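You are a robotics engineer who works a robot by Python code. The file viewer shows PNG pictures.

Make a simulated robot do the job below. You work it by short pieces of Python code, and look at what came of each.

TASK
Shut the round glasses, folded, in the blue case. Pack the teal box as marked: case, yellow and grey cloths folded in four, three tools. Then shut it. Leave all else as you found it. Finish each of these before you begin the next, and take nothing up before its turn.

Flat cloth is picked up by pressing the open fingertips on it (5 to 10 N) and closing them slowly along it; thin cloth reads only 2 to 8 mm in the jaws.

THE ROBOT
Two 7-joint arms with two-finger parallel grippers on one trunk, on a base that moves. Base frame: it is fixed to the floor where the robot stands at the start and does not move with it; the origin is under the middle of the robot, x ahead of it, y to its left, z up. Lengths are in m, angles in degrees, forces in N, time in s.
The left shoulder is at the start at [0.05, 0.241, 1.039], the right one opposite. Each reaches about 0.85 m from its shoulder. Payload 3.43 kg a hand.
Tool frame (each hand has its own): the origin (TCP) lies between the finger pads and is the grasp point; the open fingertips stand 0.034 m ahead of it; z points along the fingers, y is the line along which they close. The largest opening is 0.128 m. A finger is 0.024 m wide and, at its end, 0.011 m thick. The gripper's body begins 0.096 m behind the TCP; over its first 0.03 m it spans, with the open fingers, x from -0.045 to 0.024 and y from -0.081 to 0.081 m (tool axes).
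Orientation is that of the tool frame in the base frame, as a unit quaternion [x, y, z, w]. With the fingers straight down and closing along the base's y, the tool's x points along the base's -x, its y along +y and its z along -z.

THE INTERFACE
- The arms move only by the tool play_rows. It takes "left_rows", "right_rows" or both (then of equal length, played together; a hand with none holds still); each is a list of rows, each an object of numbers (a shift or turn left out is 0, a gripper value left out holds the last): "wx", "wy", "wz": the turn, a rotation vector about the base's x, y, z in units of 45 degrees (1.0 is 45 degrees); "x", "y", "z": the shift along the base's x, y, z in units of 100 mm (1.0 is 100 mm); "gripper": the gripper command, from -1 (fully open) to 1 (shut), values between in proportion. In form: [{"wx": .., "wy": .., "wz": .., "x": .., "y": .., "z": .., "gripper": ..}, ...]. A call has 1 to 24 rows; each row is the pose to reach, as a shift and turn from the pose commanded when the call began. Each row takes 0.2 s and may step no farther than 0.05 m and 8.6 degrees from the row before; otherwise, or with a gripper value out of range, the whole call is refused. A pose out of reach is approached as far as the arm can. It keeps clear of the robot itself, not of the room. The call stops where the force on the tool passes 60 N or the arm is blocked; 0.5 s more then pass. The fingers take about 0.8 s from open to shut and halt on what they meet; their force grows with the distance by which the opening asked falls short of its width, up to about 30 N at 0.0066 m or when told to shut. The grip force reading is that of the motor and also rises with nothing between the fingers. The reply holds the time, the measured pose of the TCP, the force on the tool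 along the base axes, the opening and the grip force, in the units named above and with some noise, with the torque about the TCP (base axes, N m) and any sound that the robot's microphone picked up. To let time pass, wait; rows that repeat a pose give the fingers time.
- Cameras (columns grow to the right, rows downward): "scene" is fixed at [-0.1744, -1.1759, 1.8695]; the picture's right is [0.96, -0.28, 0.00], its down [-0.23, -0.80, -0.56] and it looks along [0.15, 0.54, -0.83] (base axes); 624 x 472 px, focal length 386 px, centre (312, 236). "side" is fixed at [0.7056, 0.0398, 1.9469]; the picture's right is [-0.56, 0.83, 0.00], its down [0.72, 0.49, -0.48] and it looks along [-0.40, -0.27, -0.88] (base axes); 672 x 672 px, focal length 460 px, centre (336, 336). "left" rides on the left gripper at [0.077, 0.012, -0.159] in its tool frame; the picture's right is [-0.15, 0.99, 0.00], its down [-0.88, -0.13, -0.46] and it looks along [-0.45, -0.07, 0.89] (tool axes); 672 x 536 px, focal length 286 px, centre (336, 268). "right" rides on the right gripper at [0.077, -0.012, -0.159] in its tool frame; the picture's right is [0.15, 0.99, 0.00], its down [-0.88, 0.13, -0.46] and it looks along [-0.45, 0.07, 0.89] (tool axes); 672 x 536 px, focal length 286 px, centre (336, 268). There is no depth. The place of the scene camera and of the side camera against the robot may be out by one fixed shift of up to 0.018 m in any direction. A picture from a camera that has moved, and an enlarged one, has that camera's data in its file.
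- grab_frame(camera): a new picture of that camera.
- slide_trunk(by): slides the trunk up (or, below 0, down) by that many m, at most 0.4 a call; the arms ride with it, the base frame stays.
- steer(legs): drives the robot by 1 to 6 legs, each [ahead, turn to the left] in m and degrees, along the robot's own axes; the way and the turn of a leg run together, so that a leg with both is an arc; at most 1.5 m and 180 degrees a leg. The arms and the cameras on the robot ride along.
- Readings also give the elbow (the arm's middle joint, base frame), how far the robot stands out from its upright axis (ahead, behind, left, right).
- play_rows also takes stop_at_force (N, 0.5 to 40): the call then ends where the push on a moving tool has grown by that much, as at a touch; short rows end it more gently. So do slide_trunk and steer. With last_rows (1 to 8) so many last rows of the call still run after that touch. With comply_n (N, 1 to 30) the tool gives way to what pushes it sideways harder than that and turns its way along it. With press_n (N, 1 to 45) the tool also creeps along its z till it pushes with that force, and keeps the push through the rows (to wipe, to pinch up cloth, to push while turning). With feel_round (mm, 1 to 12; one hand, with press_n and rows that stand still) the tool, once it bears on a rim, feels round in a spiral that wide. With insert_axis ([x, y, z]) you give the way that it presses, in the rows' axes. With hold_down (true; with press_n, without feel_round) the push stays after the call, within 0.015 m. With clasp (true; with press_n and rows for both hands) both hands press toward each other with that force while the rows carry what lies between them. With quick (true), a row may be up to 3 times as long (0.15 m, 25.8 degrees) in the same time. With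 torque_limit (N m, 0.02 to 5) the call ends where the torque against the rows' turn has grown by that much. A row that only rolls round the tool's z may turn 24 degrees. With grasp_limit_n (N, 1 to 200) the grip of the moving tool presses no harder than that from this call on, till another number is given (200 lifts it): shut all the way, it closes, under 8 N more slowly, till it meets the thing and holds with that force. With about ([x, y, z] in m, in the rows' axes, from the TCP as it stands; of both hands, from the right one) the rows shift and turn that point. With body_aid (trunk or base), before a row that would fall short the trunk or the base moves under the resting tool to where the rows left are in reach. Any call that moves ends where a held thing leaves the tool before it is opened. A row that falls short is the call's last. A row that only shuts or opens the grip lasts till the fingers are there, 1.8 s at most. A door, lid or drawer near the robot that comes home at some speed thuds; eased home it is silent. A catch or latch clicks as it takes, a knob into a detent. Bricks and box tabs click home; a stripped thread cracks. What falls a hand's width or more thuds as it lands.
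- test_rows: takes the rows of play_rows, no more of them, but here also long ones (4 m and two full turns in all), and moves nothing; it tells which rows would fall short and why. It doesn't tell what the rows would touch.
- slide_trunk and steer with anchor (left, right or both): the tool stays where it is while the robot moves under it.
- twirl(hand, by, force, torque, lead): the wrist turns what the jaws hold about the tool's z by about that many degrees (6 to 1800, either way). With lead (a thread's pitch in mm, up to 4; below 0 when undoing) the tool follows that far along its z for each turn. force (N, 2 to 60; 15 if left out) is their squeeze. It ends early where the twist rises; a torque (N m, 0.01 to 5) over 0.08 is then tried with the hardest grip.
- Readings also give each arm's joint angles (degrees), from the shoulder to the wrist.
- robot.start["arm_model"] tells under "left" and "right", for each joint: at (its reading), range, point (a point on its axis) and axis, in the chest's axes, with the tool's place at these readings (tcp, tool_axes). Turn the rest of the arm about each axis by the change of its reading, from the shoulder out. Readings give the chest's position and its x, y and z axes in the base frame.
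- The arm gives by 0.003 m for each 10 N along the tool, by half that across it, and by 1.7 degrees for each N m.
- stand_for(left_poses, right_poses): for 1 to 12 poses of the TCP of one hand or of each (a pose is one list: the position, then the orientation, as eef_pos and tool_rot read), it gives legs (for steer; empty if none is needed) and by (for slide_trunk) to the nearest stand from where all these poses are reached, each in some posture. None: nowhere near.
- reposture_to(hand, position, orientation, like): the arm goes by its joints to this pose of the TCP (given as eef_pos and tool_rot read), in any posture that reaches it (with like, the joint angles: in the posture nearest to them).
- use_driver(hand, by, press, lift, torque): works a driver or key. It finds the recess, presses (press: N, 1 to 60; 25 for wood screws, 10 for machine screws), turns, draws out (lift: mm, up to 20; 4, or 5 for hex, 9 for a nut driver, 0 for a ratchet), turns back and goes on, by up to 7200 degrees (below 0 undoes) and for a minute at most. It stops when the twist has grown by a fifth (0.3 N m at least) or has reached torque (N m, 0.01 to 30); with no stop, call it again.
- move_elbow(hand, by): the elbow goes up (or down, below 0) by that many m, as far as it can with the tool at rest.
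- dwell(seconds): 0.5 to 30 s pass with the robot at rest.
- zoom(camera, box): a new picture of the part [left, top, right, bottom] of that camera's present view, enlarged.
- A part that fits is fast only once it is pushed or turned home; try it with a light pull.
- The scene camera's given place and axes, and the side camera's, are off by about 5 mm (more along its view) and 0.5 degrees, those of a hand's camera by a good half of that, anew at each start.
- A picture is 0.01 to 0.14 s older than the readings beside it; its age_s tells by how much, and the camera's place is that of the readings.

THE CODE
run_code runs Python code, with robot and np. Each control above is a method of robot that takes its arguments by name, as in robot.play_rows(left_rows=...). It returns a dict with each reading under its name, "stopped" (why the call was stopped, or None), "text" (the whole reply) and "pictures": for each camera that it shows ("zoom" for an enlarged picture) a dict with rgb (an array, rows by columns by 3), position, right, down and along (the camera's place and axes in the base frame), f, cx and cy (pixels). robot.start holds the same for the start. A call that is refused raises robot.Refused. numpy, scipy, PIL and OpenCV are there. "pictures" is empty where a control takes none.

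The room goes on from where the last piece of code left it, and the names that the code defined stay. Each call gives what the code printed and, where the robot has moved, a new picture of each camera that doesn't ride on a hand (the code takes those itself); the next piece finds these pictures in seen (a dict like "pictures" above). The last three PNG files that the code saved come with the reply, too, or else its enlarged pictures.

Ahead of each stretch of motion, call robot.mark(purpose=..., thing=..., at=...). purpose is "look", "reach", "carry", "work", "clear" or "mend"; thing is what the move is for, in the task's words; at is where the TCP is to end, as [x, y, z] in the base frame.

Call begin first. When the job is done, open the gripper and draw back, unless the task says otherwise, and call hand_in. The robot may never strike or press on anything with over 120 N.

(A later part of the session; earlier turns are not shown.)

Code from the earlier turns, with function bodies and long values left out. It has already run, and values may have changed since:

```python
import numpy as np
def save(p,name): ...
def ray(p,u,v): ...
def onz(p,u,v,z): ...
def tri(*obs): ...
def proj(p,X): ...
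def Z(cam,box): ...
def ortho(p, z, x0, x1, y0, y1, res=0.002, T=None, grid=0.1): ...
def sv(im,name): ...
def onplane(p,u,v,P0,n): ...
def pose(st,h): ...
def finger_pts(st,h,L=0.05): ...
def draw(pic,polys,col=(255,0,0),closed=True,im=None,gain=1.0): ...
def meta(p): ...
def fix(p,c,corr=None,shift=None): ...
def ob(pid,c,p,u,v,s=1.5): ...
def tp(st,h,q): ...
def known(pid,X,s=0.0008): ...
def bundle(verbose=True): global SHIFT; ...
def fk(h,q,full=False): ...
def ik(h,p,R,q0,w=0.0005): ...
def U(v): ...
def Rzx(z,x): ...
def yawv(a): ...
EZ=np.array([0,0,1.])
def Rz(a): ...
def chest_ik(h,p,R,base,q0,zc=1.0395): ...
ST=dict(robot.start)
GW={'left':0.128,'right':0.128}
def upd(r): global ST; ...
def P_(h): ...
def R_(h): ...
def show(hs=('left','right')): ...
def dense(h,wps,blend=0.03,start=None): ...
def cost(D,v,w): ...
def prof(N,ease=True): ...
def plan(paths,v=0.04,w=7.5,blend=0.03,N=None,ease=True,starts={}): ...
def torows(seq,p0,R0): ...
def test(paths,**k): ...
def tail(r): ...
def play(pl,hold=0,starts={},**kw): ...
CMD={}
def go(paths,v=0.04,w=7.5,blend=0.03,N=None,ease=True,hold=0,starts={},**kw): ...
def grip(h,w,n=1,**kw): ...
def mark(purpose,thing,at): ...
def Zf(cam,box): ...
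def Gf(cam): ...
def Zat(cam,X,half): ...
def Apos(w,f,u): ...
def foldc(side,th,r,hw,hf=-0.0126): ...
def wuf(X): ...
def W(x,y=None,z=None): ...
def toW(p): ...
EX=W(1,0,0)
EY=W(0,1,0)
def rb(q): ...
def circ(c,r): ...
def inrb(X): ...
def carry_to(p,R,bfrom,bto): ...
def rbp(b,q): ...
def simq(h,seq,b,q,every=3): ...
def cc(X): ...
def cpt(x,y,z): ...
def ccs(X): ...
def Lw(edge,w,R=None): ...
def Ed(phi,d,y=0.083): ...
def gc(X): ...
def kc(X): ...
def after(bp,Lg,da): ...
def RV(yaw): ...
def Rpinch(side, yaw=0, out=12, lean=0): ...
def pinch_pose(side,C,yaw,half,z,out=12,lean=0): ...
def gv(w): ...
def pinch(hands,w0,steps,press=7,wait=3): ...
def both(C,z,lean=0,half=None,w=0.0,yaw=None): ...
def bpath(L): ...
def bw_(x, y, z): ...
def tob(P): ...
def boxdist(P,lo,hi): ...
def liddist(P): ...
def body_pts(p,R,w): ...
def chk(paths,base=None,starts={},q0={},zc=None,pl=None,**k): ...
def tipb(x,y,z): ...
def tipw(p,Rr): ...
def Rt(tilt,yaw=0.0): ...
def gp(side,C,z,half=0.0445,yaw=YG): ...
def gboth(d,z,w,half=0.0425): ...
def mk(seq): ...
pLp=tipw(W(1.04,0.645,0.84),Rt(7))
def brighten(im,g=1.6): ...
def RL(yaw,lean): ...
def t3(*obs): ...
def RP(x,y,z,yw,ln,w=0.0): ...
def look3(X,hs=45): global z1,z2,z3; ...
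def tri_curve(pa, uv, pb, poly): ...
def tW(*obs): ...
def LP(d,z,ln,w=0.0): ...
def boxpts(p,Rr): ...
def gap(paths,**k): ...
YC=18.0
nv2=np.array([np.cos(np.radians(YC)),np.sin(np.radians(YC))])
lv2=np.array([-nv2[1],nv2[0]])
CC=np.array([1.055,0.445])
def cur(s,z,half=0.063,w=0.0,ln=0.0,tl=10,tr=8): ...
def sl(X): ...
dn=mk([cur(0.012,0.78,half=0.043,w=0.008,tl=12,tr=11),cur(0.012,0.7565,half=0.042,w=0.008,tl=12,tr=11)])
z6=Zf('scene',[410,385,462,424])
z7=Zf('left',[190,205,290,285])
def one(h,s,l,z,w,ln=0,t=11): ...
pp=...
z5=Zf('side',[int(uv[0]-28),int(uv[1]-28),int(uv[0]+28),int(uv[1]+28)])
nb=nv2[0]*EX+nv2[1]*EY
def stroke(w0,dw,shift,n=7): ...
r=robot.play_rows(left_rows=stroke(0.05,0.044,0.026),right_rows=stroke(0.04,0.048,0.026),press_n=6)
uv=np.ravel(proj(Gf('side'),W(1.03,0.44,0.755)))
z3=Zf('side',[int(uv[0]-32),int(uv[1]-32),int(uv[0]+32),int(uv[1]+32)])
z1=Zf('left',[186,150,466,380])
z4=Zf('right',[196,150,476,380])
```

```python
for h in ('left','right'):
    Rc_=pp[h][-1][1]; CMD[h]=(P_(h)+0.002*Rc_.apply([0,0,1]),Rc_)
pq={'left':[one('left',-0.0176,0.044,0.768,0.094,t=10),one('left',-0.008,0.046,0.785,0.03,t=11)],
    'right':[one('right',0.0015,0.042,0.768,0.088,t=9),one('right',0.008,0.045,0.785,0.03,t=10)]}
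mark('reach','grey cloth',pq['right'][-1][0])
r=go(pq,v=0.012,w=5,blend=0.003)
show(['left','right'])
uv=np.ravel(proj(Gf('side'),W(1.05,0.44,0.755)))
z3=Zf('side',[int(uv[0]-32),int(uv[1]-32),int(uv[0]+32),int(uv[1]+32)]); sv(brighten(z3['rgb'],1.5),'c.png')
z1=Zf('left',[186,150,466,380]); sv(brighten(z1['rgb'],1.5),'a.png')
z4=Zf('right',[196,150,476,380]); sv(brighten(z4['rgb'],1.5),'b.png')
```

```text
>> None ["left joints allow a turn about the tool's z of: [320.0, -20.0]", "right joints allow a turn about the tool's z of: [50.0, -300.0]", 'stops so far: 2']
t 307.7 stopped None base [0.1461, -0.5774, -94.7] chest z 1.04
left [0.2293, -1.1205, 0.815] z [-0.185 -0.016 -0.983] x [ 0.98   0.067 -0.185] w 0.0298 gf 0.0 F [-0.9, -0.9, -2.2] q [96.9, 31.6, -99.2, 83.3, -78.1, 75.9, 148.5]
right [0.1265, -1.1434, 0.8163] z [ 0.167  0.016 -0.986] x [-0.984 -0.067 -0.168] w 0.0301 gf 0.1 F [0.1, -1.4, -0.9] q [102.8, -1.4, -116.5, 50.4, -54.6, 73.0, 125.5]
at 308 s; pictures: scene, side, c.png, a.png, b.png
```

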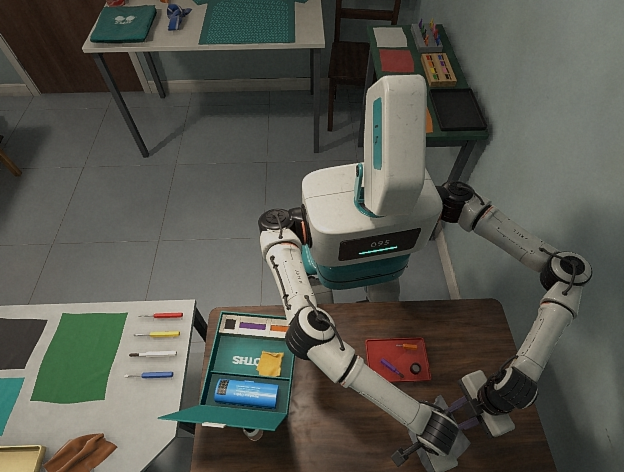

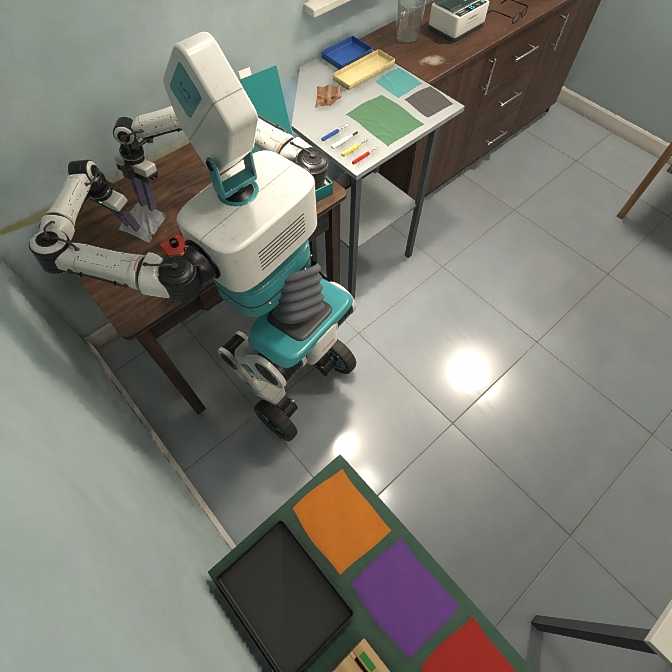

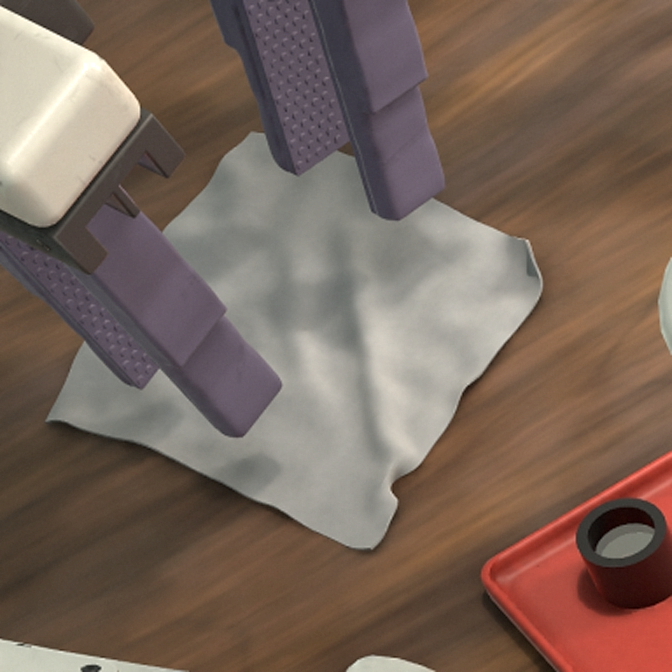

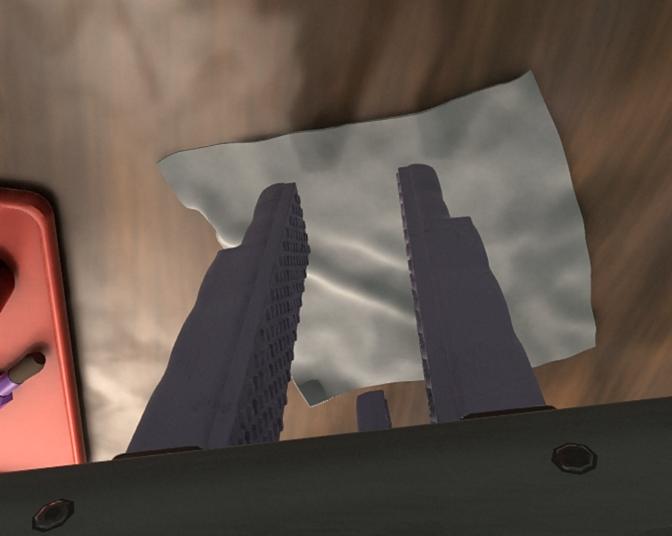

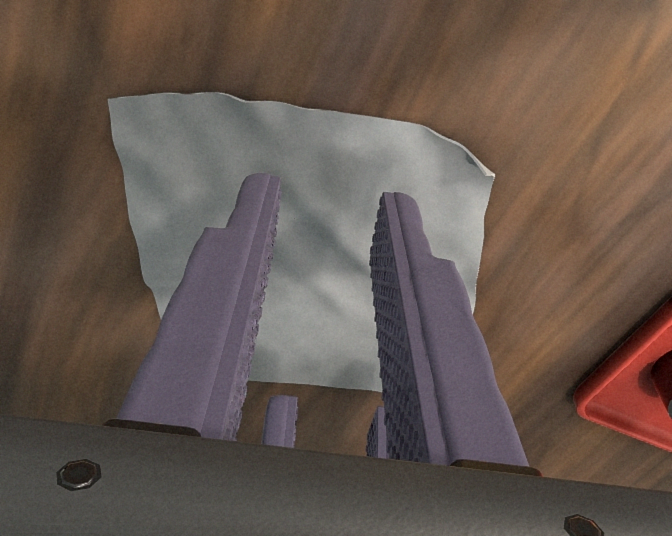

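```python
cn={}
for n_,o in [('NL',((z1,157,163),(z3,372,549))),('FL',((z1,531,70),(z3,46,421))),('FR',((z4,108,99),(z3,252,131),(z1,596,347))),('NR',((z4,494,177),(z3,543,287)))]:
    X,e=tri(*o); cn[n_]=sl(X); print(n_,cn[n_],np.round(e,4))
print('NR curl',sl(onz(z1,312,407,0.757)),sl(onz(z3,527,240,0.757)),sl(onz(z3,528,276,0.762)))
print('near edge',[sl(onz(z3,*uv,0.752)).tolist() for uv in [(397,500),(430,450),(465,388),(505,340)]])
print('far edge',[sl(onz(z1,*uv,0.752)).tolist() for uv in [(562,150),(582,220),(591,285)]])
print('left edge',[sl(onz(z1,*uv,0.752)).tolist() for uv in [(260,140),(350,123),(440,106)]])
print('right edge',[sl(onz(z4,*uv,0.752)).tolist() for uv in [(200,93),(310,109),(420,125)]])
```

```text
NL [-0.0723  0.0569  0.7513] [0. 0.]
FL [0.0561 0.069  0.75  ] [0.0001 0.0001]
FR [ 0.085  -0.0597  0.7522] [0.0006 0.0009 0.0003]
NR [-0.0482 -0.0532  0.755 ] [0.0011 0.0011]
NR curl [-0.0423 -0.0702  0.757 ] [-0.0327 -0.0661  0.757 ] [-0.0481 -0.0512  0.762 ]
near edge [[-0.0662, 0.0379, 0.752], [-0.0613, 0.0166, 0.752], [-0.0535, -0.0092, 0.752], [-0.051, -0.0316, 0.752]]
far edge [[0.0666, 0.0395, 0.752], [0.0753, 0.0088, 0.752], [0.0808, -0.0238, 0.752]]
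left edge [[-0.0352, 0.06, 0.752], [-0.0043, 0.0612, 0.752], [0.0259, 0.0624, 0.752]]
right edge [[0.0552, -0.0658, 0.752], [0.0188, -0.0659, 0.752], [-0.0185, -0.066, 0.752]]
at 308 s; pictures: none, as the robot has not moved
```

```python
def hp(h,s,l,z,w,yaw,t):
    q=CC+s*nv2+l*lv2
    Rr_=Rt(t,yaw) if h=='left' else RL(yaw-90,-t)
    return (tipw(W(q[0],q[1],z),Rr_),Rr_,w)
pq={'left':[hp('left',0.0005,0.0405,0.77,0.028,24,11),hp('left',0.0005,0.0405,0.7555,0.028,24,11)],
    'right':[hp('right',0.018,-0.0445,0.77,0.028,24,10),hp('right',0.018,-0.0445,0.756,0.028,24,10)]}
CMD['left']=(P_('left'),CMD['left'][1]); CMD['right']=(P_('right'),CMD['right'][1])
chk(pq); print(gap(pq,v=0.02,w=5))
mark('reach','grey cloth',pq['right'][-1][0])
r=go(pq,v=0.014,w=5,blend=0.006,grasp_limit_n=200)
for h in ['left','right']: print(h,sl(tp(ST,h,[0,0,0.034])))
mark('work','grey cloth',pq['right'][-1][0]-0.003*EZ)
r=pinch(['left','right'],0.028,[0.021,0.014,0.0],press=7)
show(['left','right'])
for h in ['left','right']: print(h,sl(tp(ST,h,[0,0,0.034])))
uv=np.ravel(proj(Gf('side'),W(1.05,0.44,0.755)))
z3=Zf('side',[int(uv[0]-32),int(uv[1]-32),int(uv[0]+32),int(uv[1]+32)]); sv(brighten(z3['rgb'],1.5),'c.png')
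z1=Zf('left',[216,170,446,350]); sv(brighten(z1['rgb'],1.5),'a.png')
z4=Zf('right',[216,170,446,350]); sv(brighten(z4['rgb'],1.5),'b.png')
```

```text
left {'wall': 0.115, 'back': 0.176, 'lid': 0.385, 'box': 0.385, 'lim': 17.918, 'err': 0.0} joint 7 end q [  95.   31. -101.   82.  -80.   72.  154.] elbow [0.78 0.71 1.06]
right {'wall': 0.441, 'back': 0.111, 'lid': 0.128, 'box': 0.201, 'lim': 18.188, 'err': 0.0} joint 2 end q [  98.   -5. -116.   42.  -55.   74.  116.] elbow [0.91 0.14 1.07]
[0.044, 0.042, 0.042]
>> None ["left joints allow a turn about the tool's z of: [320.0, -20.0]", "right joints allow a turn about the tool's z of: [60.0, -290.0]", 'stops so far: 2']
left [-0.      0.0402  0.7554]
right [ 0.0178 -0.0446  0.7551]
["left joints allow a turn about the tool's z of: [320.0, -20.0]", "right joints allow a turn about the tool's z of: [60.0, -290.0]", 'stops so far: 2']
t 315.7 stopped None base [0.1461, -0.5774, -94.7] chest z 1.04
left [0.2209, -1.1285, 0.7859] z [-0.192 -0.039 -0.981] x [ 0.966  0.168 -0.196] w 0.0058 gf 6.3 F [-0.4, 1.4, 8.8] q [94.0, 30.0, -100.4, 81.6, -80.6, 71.9, 154.5]
right [0.1287, -1.1532, 0.7868] z [ 0.175  0.031 -0.984] x [-0.97  -0.165 -0.178] w 0.0019 gf 30.3 F [1.4, 0.2, 5.5] q [97.5, -4.3, -116.0, 42.5, -55.5, 73.7, 115.8]
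left [0.0011 0.0378 0.7526]
right [ 0.0179 -0.0432  0.7533]
at 316 s; pictures: scene, side, c.png, a.png, b.png
```

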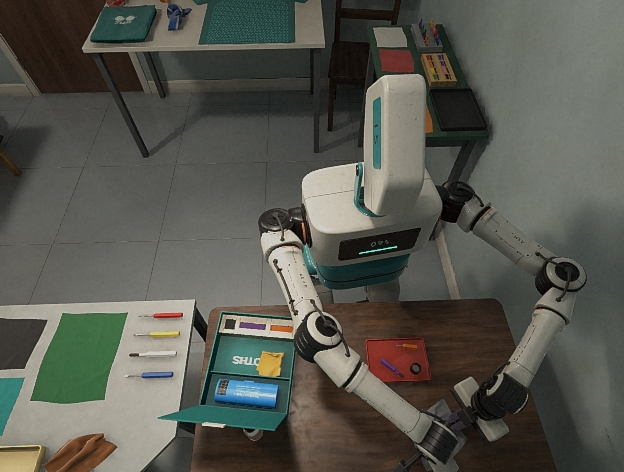

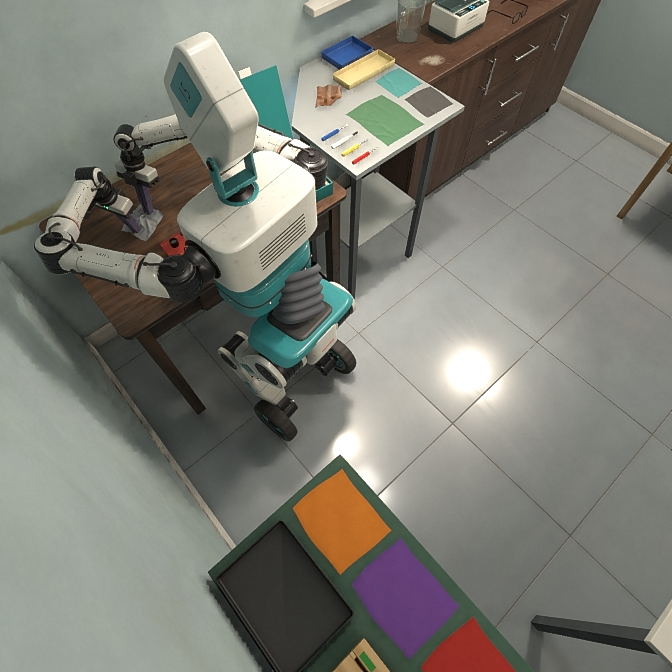

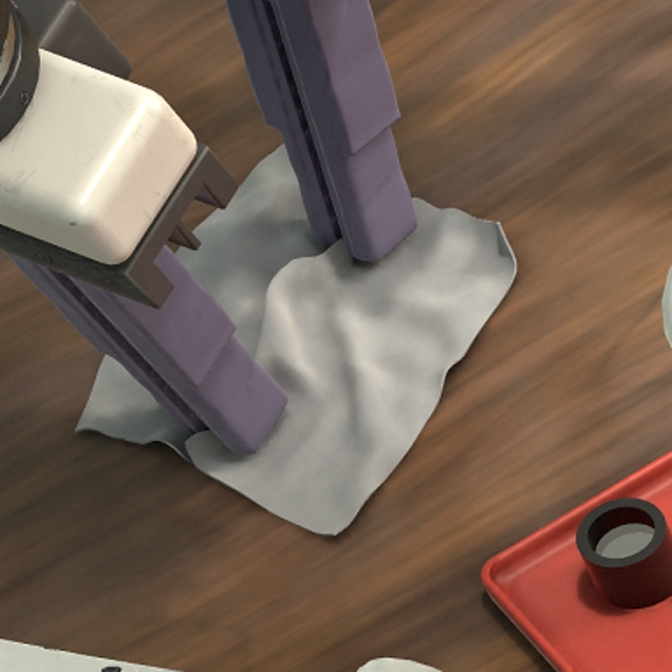

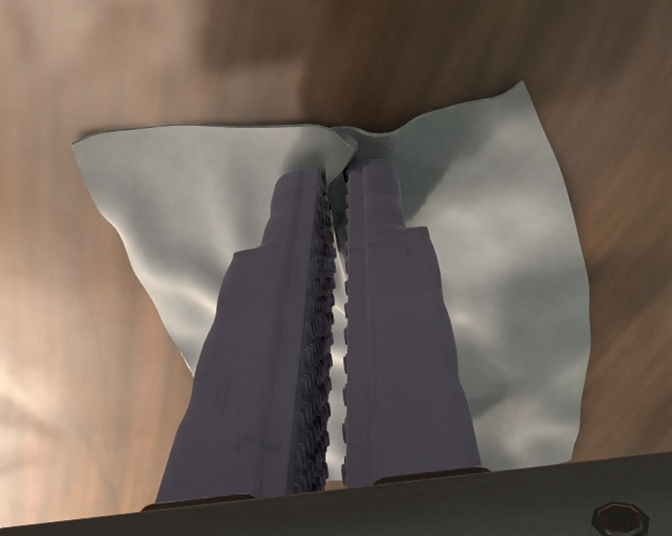

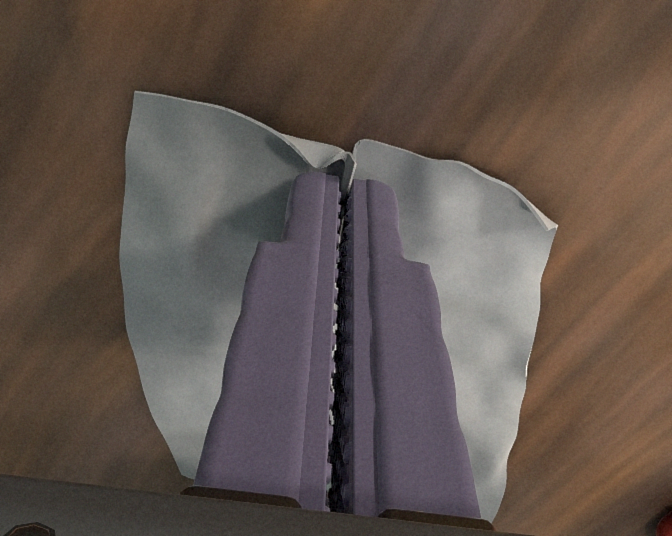

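```python
mark('mend','grey cloth',P_('left'))
r=robot.play_rows(left_rows=[{'gripper':gv(0.0125)},{'gripper':1.0},{'gripper':1.0}]); upd(r); print(r['text'])
GW['left']=0.0
show(['left'])
z1=Zf('left',[216,170,446,350]); sv(brighten(z1['rgb'],1.5),'a.png')
```

```text
t: 318.1
left_eef_pos: [0.2206, -1.1284, 0.7863]
left_tool_rot: [0.991, 0.085, -0.098, 0.014]
left_force: [0.2, -0.5, 1.1]
left_mean force: [0.22, -0.33, 0.75]
left_ft_torque: [0.09, -0.04, -0.06]
left_width: 0.0019
left_grip_force: 29.9
left_joint angles: [94.1, 30.1, -100.4, 82.0, -80.9, 71.7, 154.8]
left_elbow: [0.501, -0.935, 1.056]
right_eef_pos: [0.1287, -1.1534, 0.7868]
right_tool_rot: [-0.084, 0.992, 0.008, 0.089]
right_force: [1.2, 0.8, 6.8]
right_mean force: [1.17, 0.8, 6.64]
right_ft_torque: [-0.05, 0.42, 0.09]
right_width: 0.0019
right_grip_force: 30.2
right_joint angles: [97.5, -4.3, -116.0, 42.5, -55.5, 73.7, 115.8]
right_elbow: [-0.079, -0.917, 1.071]
left joints allow a turn about the tool's z of: [320.0, -20.0]
trunk travel left (down, up): [-0.211, 0.19]
robot x, y, heading: [0.1461, -0.5774, -94.7]
stands out: [0.65, 0.28, 0.45, 0.3]
chest position: [0.149, -0.5776, 1.04]
chest axes: [[-0.0814, -0.9967, 0.0007], [0.9967, -0.0814, 0.0001], [0.0, 0.0007, 1.0]]
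stops so far: 2
t 318.1 stopped None base [0.1461, -0.5774, -94.7] chest z 1.04
left [0.2206, -1.1284, 0.7863] z [-0.192 -0.044 -0.98 ] x [ 0.966  0.166 -0.197] w 0.0019 gf 29.9 F [0.2, -0.5, 1.1] q [94.1, 30.1, -100.4, 82.0, -80.9, 71.7, 154.8]
at 318 s; pictures: scene, side, a.png
```

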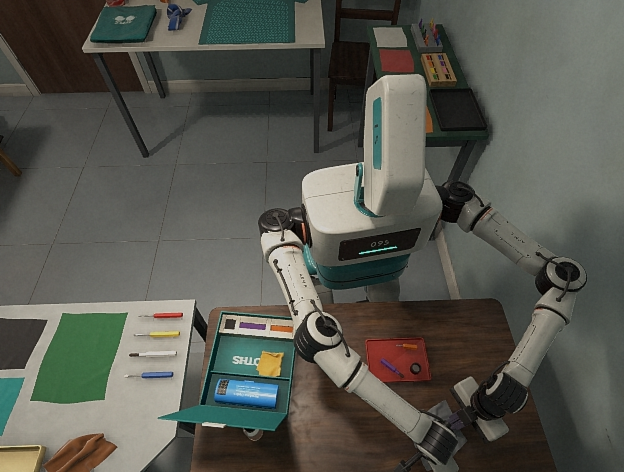

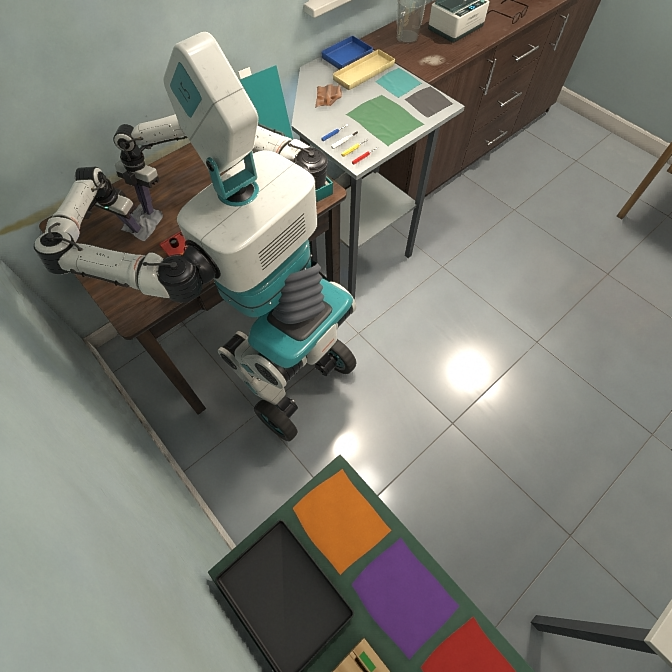

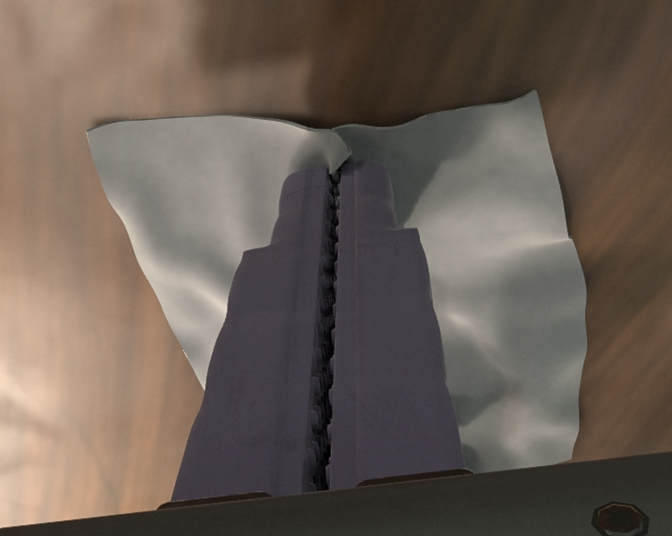

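```python
CMD['left']=(P_('left'),pq['left'][-1][1]); CMD['right']=(P_('right')+0.002*pq['right'][-1][1].apply([0,0,1]),pq['right'][-1][1])
HF2=0.0425
up={'left':[hp('left',-0.012,0.040,0.795,0.0,22,11),cur(-0.058,0.826,half=HF2,tl=11,tr=10)['left']],
    'right':[hp('right',0.001,-0.0435,0.796,0.0,22,10),cur(-0.058,0.826,half=HF2,tl=11,tr=10)['right']]}
lay=mk([cur(s,z,half=HF2,tl=11,tr=10) for s,z in [(-0.054,0.807),(-0.028,0.797),(-0.002,0.779),(0.022,0.764)]])
chk({h:up[h]+lay[h] for h in up}); print(gap(up,v=0.02,w=5))
mark('work','grey cloth',lay['right'][-1][0])
r=go(up,v=0.018,w=5,blend=0.015)
show(['left','right'])
uv=np.ravel(proj(Gf('side'),W(1.0,0.43,0.80)))
z3=Zf('side',[int(uv[0]-32),int(uv[1]-32),int(uv[0]+32),int(uv[1]+32)]); sv(brighten(z3['rgb'],1.5),'c.png')
z1=Zf('left',[236,160,426,320]); sv(brighten(z1['rgb'],1.5),'a.png')
z4=Zf('right',[236,160,426,320]); sv(brighten(z4['rgb'],1.5),'b.png')
```

```text
left {'wall': 0.098, 'back': 0.153, 'lid': 0.376, 'box': 0.386, 'lim': 15.27, 'err': 0.0} joint 7 end q [ 94.  28. -99.  74. -78.  75. 143.] elbow [0.79 0.7  1.06]
right {'wall': 0.437, 'back': 0.11, 'lid': 0.125, 'box': 0.203, 'lim': 18.153, 'err': 0.0} joint 2 end q [  99.   -5. -116.   43.  -55.   74.  122.] elbow [0.91 0.14 1.08]
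[0.039, 0.039, 0.039, 0.039, 0.039, 0.04, 0.04]
>> None ["left joints allow a turn about the tool's z of: [330.0, -10.0]", "right joints allow a turn about the tool's z of: [50.0, -310.0]", 'stops so far: 2']
t 320.2 stopped None base [0.1461, -0.5774, -94.7] chest z 1.04
left [0.2222, -1.0697, 0.8538] z [-0.185 -0.005 -0.983] x [ 0.98   0.074 -0.185] w 0.0019 gf 29.9 F [-0.7, 0.3, -0.6] q [101.2, 35.5, -96.9, 95.6, -76.5, 79.0, 157.9]
right [0.124, -1.0766, 0.8569] z [ 0.171  0.01  -0.985] x [-0.982 -0.073 -0.171] w 0.0019 gf 29.6 F [2.4, -0.5, -0.8] q [112.8, 8.1, -115.3, 75.8, -55.3, 68.6, 138.0]
at 321 s; pictures: scene, side, c.png, a.png, b.png
```

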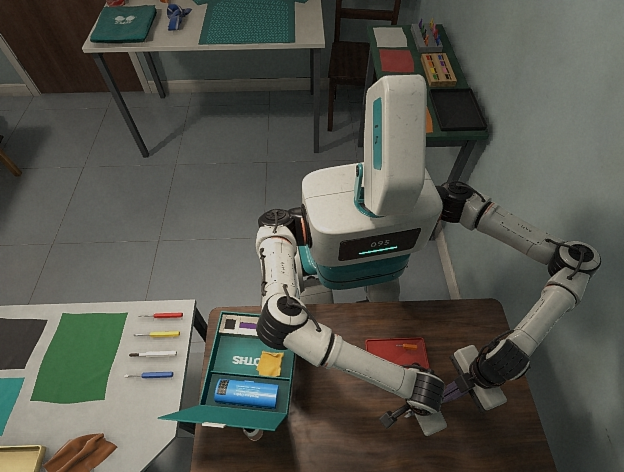

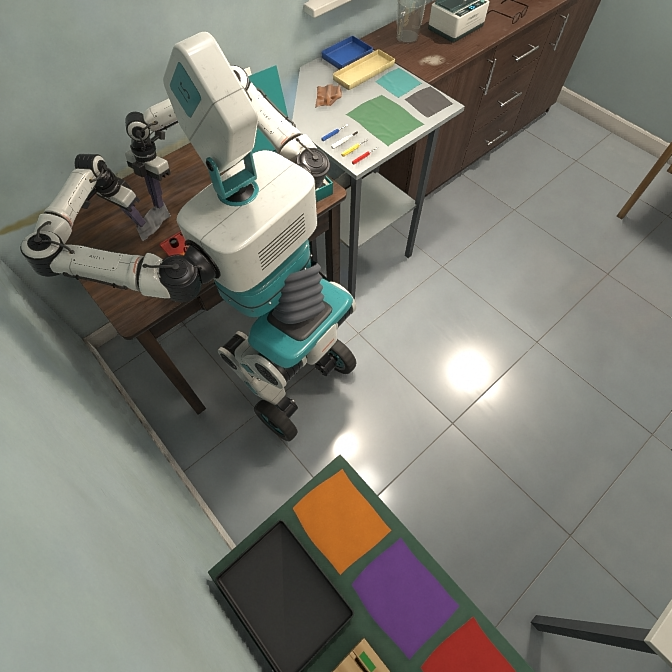

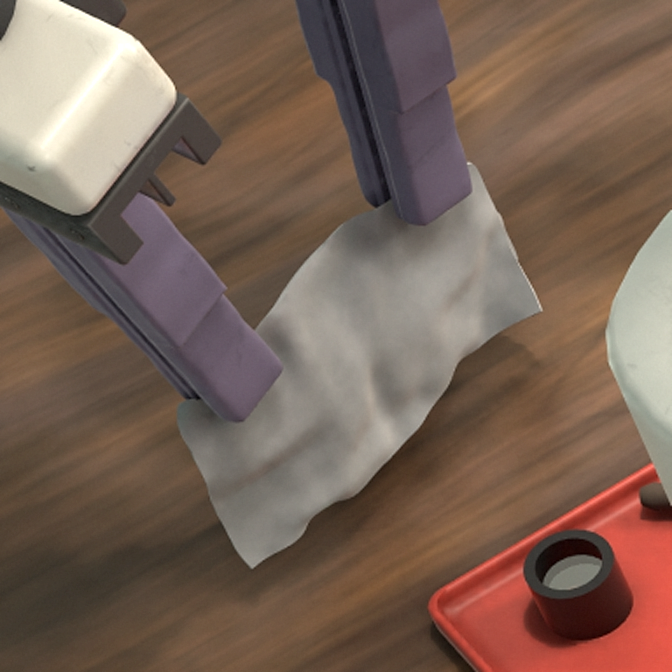

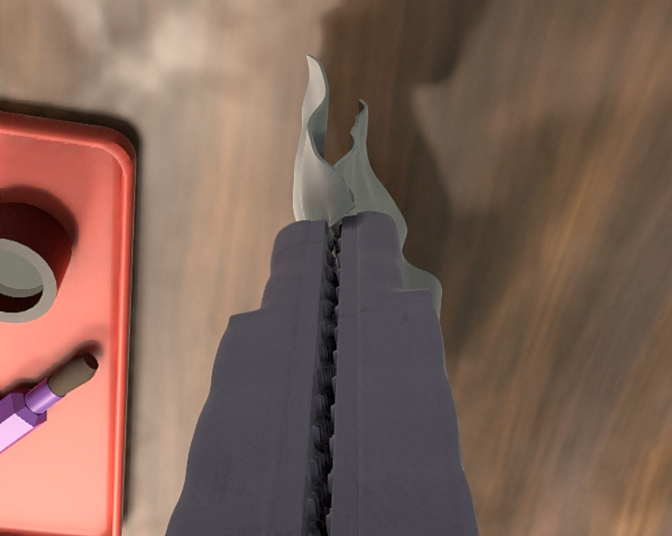

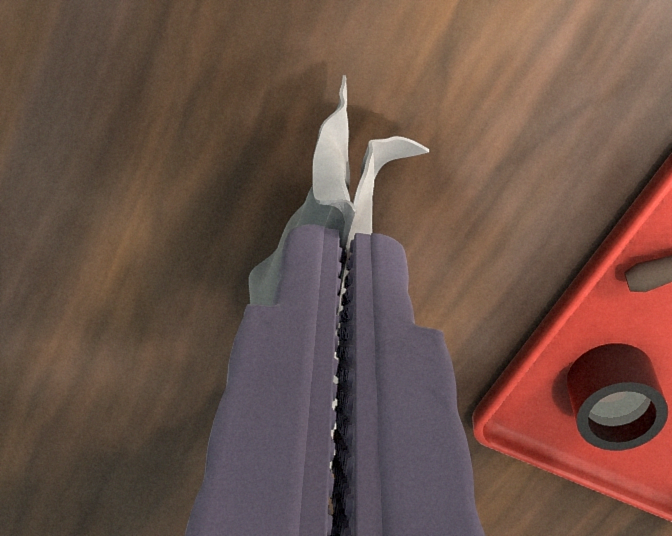

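```python
lay=mk([cur(s,z,half=HF2,tl=11,tr=10) for s,z in [(-0.054,0.808),(-0.026,0.799),(0.002,0.781),(0.026,0.765)]])
r=go(lay,v=0.013,w=5,blend=0.008)
show(['left','right'])
for h in ['left','right']: print(h,sl(tp(ST,h,[0,0,0.034])))
uv=np.ravel(proj(Gf('side'),W(1.05,0.44,0.755)))
z3=Zf('side',[int(uv[0]-28),int(uv[1]-28),int(uv[0]+28),int(uv[1]+28)]); sv(brighten(z3['rgb'],1.5),'c.png')
z1=Zf('left',[206,160,396,320]); sv(brighten(z1['rgb'],1.5),'a.png')
z4=Zf('right',[266,160,456,320]); sv(brighten(z4['rgb'],1.5),'b.png')
```

```text
>> None ["left joints allow a turn about the tool's z of: [310.0, -30.0]", "right joints allow a turn about the tool's z of: [50.0, -290.0]", 'stops so far: 2']
t 322.9 stopped None base [0.1461, -0.5774, -94.7] chest z 1.04
left [0.2275, -1.1537, 0.7977] z [-0.195 -0.008 -0.981] x [ 0.979  0.063 -0.195] w 0.0019 gf 30.4 F [-1.2, 1.0, -0.4] q [93.3, 27.4, -97.7, 72.3, -78.2, 76.1, 141.6]
right [0.1301, -1.1595, 0.7996] z [ 0.173  0.014 -0.985] x [-0.983 -0.067 -0.173] w 0.0019 gf 29.8 F [0.4, -0.3, -0.4] q [98.6, -4.8, -115.7, 41.6, -55.5, 74.3, 121.5]
left [0.0257 0.0426 0.7644]
right [ 0.0248 -0.0424  0.7661]
at 323 s; pictures: scene, side, c.png, a.png, b.png
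```

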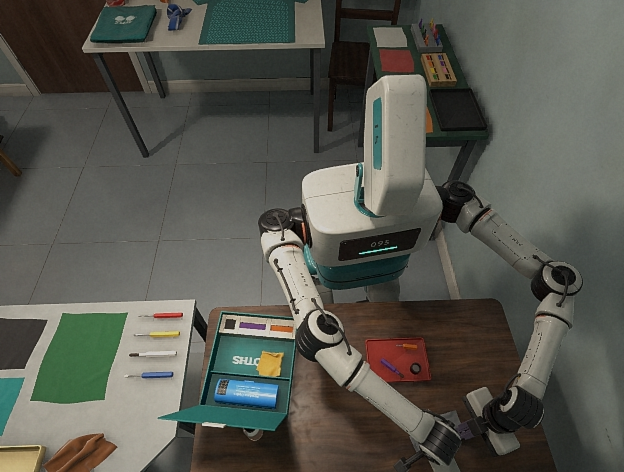

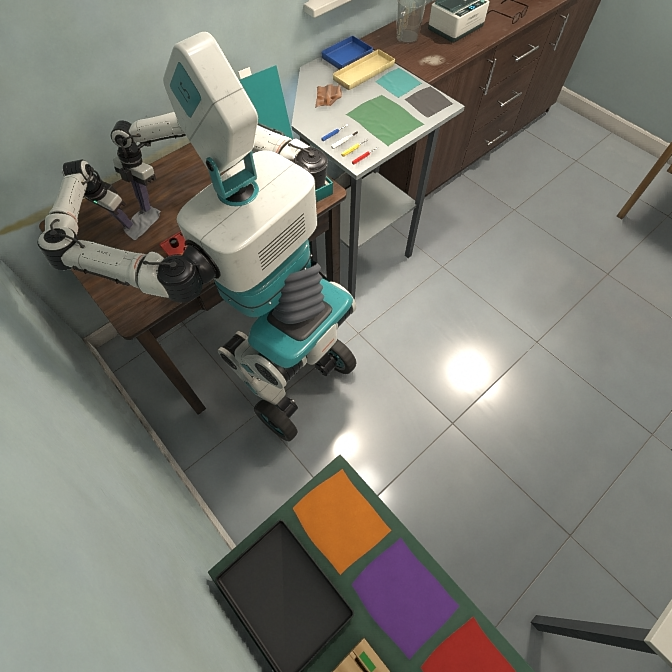

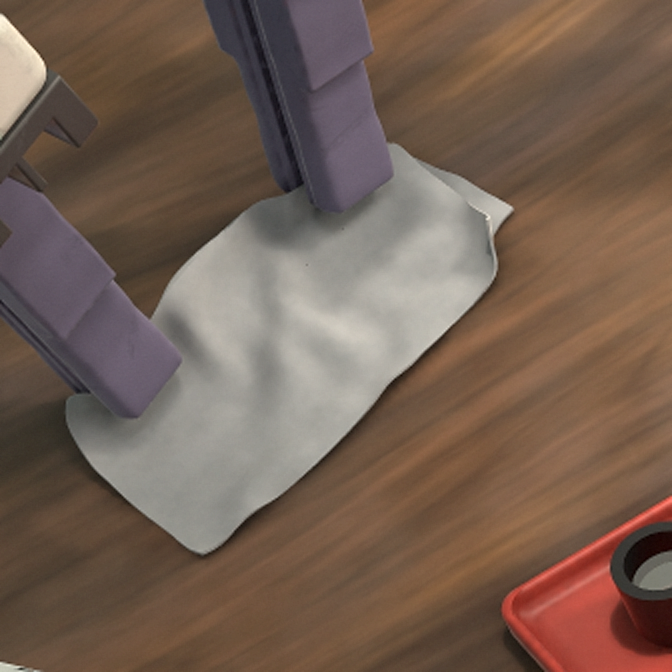

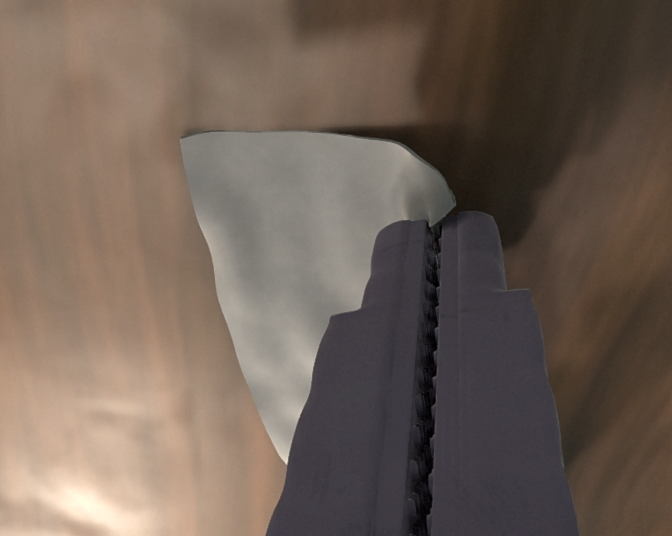

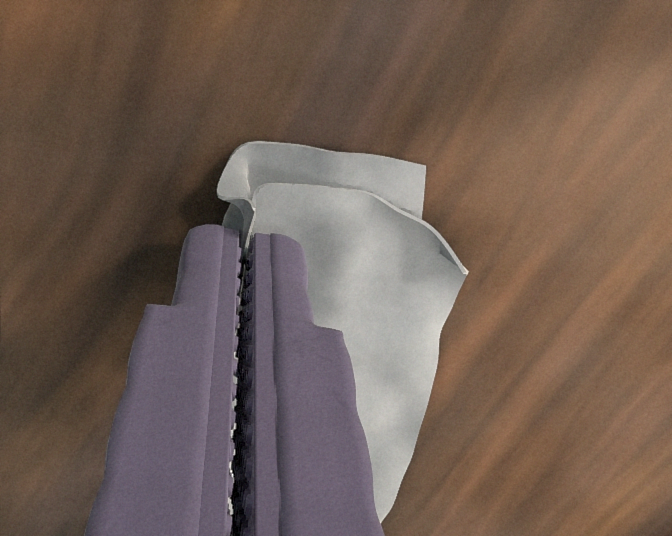

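```python
rel=mk([cur(0.033,0.769,half=HF2,w=0.018,tl=11,tr=10),cur(0.032,0.795,half=HF2,w=0.018,tl=11,tr=10)])
qc=CC-0.008*nv2-0.004*lv2
pRh=W(qc[0],qc[1],0.805+0.034)
paths={'left':rel['left']+[(tipw(W(1.045,0.58,0.825),Rt(12,8)),Rt(12,8),0.018),(pLp,Rt(7),0.018)],
       'right':rel['right']+[(pRh,RV(YC),0.036)]}
chk(paths); g=gap(paths,v=0.03,w=7.5,blend=0.008); print(g)
assert min(g)>0.028
mark('clear','grey cloth',pRh)
r=robot.play_rows(left_rows=[{'gripper':gv(0.018)}],right_rows=[{'gripper':gv(0.018)}]); upd(r)
GW['left']=0.018; GW['right']=0.018
r=go(paths,v=0.03,w=7.5,blend=0.008)
show(['left','right'])
for h in ['left','right']: print(h,sl(tp(ST,h,[0,0,0.034])),np.round(toW(ST[h+'_elbow']),3))
z4=Zf('right',[206,120,466,320]); sv(brighten(z4['rgb'],1.5),'a.png')
uv=np.ravel(proj(Gf('side'),W(1.05,0.44,0.755)))
z3=Zf('side',[int(uv[0]-28),int(uv[1]-28),int(uv[0]+28),int(uv[1]+28)]); sv(brighten(z3['rgb'],1.5),'c.png')
```

```text
left {'wall': 0.079, 'back': 0.143, 'lid': 0.397, 'box': 0.41, 'lim': 23.047, 'err': 0.0} joint 6 end q [101.  40. -96.  67. -76.  92. 108.] elbow [0.75 0.75 1.08]
right {'wall': 0.362, 'back': 0.1, 'lid': 0.14, 'box': 0.203, 'lim': 9.853, 'err': 0.0} joint 2 end q [ 103.  -13. -111.   42.  -64.   84.   43.] elbow [0.89 0.19 1.1 ]
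[0.041, 0.034, 0.02, 0.019, 0.02, 0.026, 0.029, 0.037, 0.047, 0.058, 0.072, 0.08, 0.086, 0.089]
Traceback (most recent call last):
  File "code190", line 8, in <module>
    assert min(g)>0.028
           ^^^^^^^^^^^^
AssertionError
at 323 s; pictures: none, as the robot has not moved
```

```python
mid=cur(0.005,0.812,half=0.055,w=0.024,tl=11,tr=10)['right']
paths={'left':rel['left']+[(tipw(W(1.045,0.58,0.825),Rt(13,12)),Rt(13,12),0.018),(pLp,Rt(7),0.018)],
       'right':rel['right']+[mid,(pRh,RV(YC),0.036)]}
chk(paths); g=gap(paths,v=0.03,w=7.5,blend=0.008); print(g)
assert min(g)>0.028
mark('clear','grey cloth',pRh)
r=robot.play_rows(left_rows=[{'gripper':gv(0.018)}],right_rows=[{'gripper':gv(0.018)}]); upd(r)
GW['left']=0.018; GW['right']=0.018
r=go(paths,v=0.03,w=7.5,blend=0.008)
show(['left','right'])
for h in ['left','right']: print(h,sl(tp(ST,h,[0,0,0.034])),np.round(toW(ST[h+'_elbow']),3))
z4=Zf('right',[206,120,466,320]); sv(brighten(z4['rgb'],1.5),'a.png')
uv=np.ravel(proj(Gf('side'),W(1.05,0.44,0.755)))
z3=Zf('side',[int(uv[0]-28),int(uv[1]-28),int(uv[0]+28),int(uv[1]+28)]); sv(brighten(z3['rgb'],1.5),'c.png')
```

```text
left {'wall': 0.079, 'back': 0.143, 'lid': 0.397, 'box': 0.41, 'lim': 23.039, 'err': 0.0} joint 6 end q [101.  40. -96.  67. -76.  92. 108.] elbow [0.75 0.75 1.08]
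right {'wall': 0.362, 'back': 0.1, 'lid': 0.131, 'box': 0.203, 'lim': 10.008, 'err': 0.0} joint 2 end q [ 102.  -13. -110.   42.  -65.   84.   43.] elbow [0.89 0.19 1.1 ]
[0.041, 0.049, 0.049, 0.043, 0.041, 0.04, 0.041, 0.045, 0.052, 0.058, 0.066, 0.077, 0.084, 0.087, 0.089]
>> None ["left joints allow a turn about the tool's z of: [280.0, -60.0]", "right joints allow a turn about the tool's z of: [130.0, -210.0]", 'stops so far: 2']
t 327.1 stopped None base [0.1461, -0.5774, -94.7] chest z 1.04
left [0.3785, -1.1665, 0.8739] z [-0.117  0.026 -0.993] x [ 0.964 -0.239 -0.12 ] w 0.0179 gf 0.1 F [0.0, 0.8, -1.6] q [100.1, 39.8, -94.9, 67.2, -76.9, 92.3, 108.5]
right [0.1715, -1.1244, 0.8391] z [-0.006 -0.    -1.   ] x [ 0.069 -0.998 -0.   ] w 0.0352 gf 0.1 F [0.6, -0.8, -0.4] q [101.9, -12.3, -108.7, 42.9, -66.7, 84.8, 43.4]
left [0.048  0.1951 0.8401] [0.749 0.752 1.082]
right [-0.0073 -0.0048  0.8051] [0.889 0.186 1.095]
at 327 s; pictures: scene, side, a.png, c.png
```

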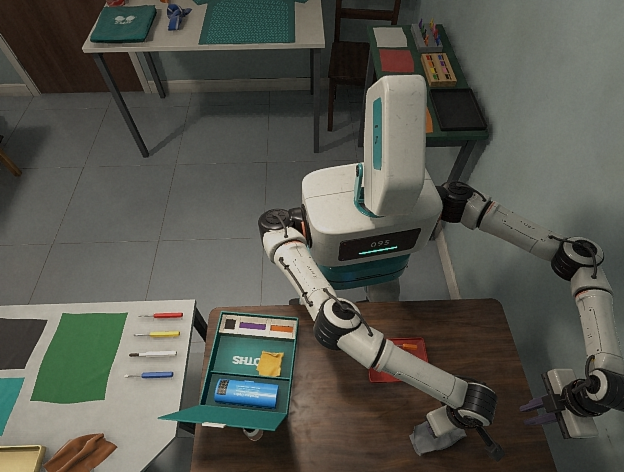

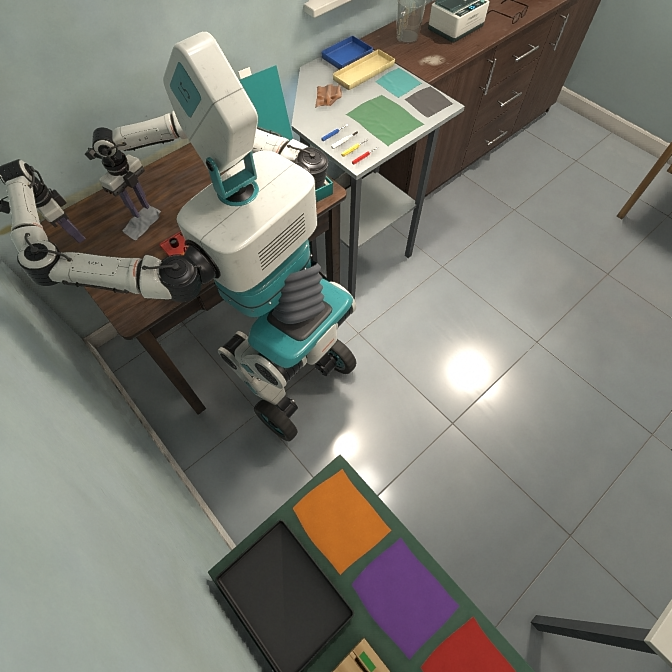

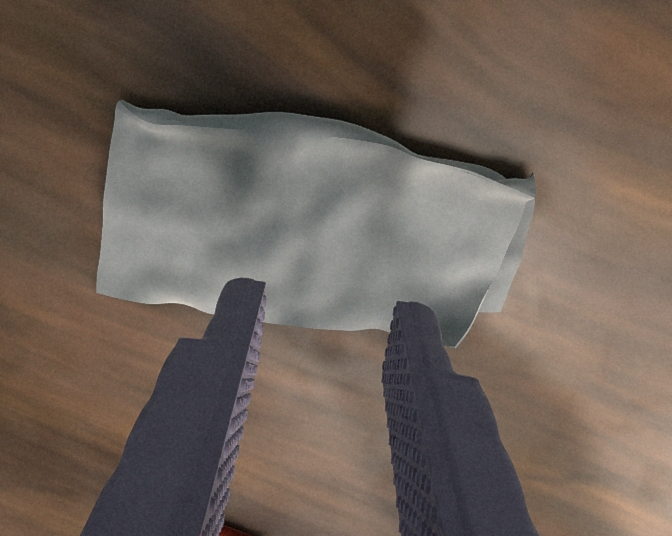

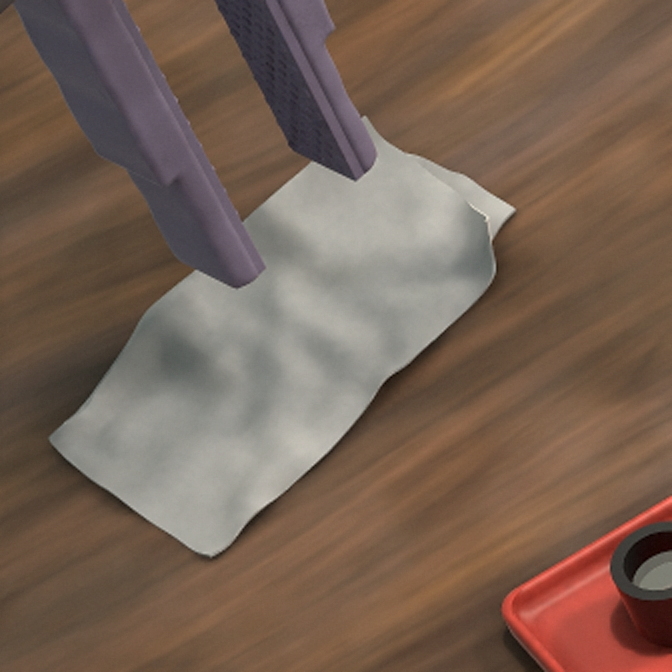

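```python
for n_,o in [('NL top',((z4,96,293),(z3,213,558))),('crease L',((z4,120,100),(z3,49,439))),('crease R',((z4,534,198),(z3,364,115))),('R bottom corner',((z4,501,311),(z3,516,209)))]:
    X,e=tri(*o); print(n_,sl(X),np.round(e,4))
for uv,zz in [((457,347),0.762),((534,175),0.755),((320,118),0.757),((320,329),0.753),((512,245),0.756),((104,200),0.755)]: print(uv,sl(onz(z4,*uv,zz)))
```

```text
NL top [-0.0281  0.0747  0.7519] [0.0002 0.0002]
crease L [0.038  0.0667 0.7557] [0.0001 0.0001]
crease R [ 0.0304 -0.0635  0.771 ] [0. 0.]
R bottom corner [-0.0137 -0.0686  0.7517] [0.0001 0.0001]
(457, 347) [-0.0256 -0.0534  0.762 ]
(534, 175) [ 0.0348 -0.0663  0.755 ]
(320, 118) [0.042  0.0048 0.757 ]
(320, 329) [-0.0295 -0.0052  0.753 ]
(512, 245) [ 0.0114 -0.0649  0.756 ]
(104, 200) [0.0061 0.0715 0.755 ]
at 327 s; pictures: none, as the robot has not moved
```

```python
q=CC+0.009*nv2+0.002*lv2
R2=RL(16,3)
p2=tipw(W(q[0],q[1],0.756),R2)
paths={'right':[(tipw(W(q[0],q[1],0.78),R2),R2,0.036),(p2,R2,0.036)]}
chk(paths); t_=test(paths)
assert 'every row is in reach' in t_['text']
mark('reach','grey cloth',p2)
r=go(paths,v=0.02,w=6,blend=0.008)
show(['right']); print(sl(tp(ST,'right',[0,0,0.034])))
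mark('work','grey cloth',p2-0.004*EZ)
r=pinch(['right'],0.036,[0.027,0.018,0.0])
show(['right']); print(sl(tp(ST,'right',[0,0,0.034])))
z4=Zf('right',[236,160,436,320]); sv(brighten(z4['rgb'],1.5),'a.png')
z3=Zf('side',[int(uv[0]-28),int(uv[1]-28),int(uv[0]+28),int(uv[1]+28)]) if False else Zf('side',[113,194,169,250]); sv(brighten(z3['rgb'],1.5),'c.png')
```

```text
right {'wall': 0.353, 'back': 0.141, 'lid': 0.171, 'box': 0.2, 'lim': 7.936, 'err': 0.0} joint 2 end q [  97.  -15. -112.   39.  -70.   79.   45.] elbow [0.89 0.2  1.07]
test 2 rows: every row is in reach
>> None ["right joints allow a turn about the tool's z of: [130.0, -210.0]", 'stops so far: 2']
t 328.2 stopped None base [0.1461, -0.5774, -94.7] chest z 1.04
right [0.1797, -1.1374, 0.7894] z [ 0.004 -0.054 -0.999] x [ 0.037 -0.998  0.054] w 0.0352 gf 0.0 F [1.3, -0.6, 0.0] q [96.9, -14.0, -111.5, 41.2, -70.1, 78.0, 45.6]
[0.0081 0.0027 0.7554]
["right joints allow a turn about the tool's z of: [130.0, -210.0]", 'stops so far: 2']
t 330.4 stopped None base [0.1461, -0.5774, -94.7] chest z 1.04
right [0.1794, -1.1389, 0.7861] z [ 0.007 -0.056 -0.998] x [ 0.037 -0.998  0.057] w 0.0026 gf 29.7 F [1.8, 0.5, 7.9] q [96.4, -14.0, -111.5, 40.6, -70.2, 77.7, 45.2]
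[0.0097 0.0024 0.7522]
at 330 s; pictures: scene, side, a.png, c.png
```

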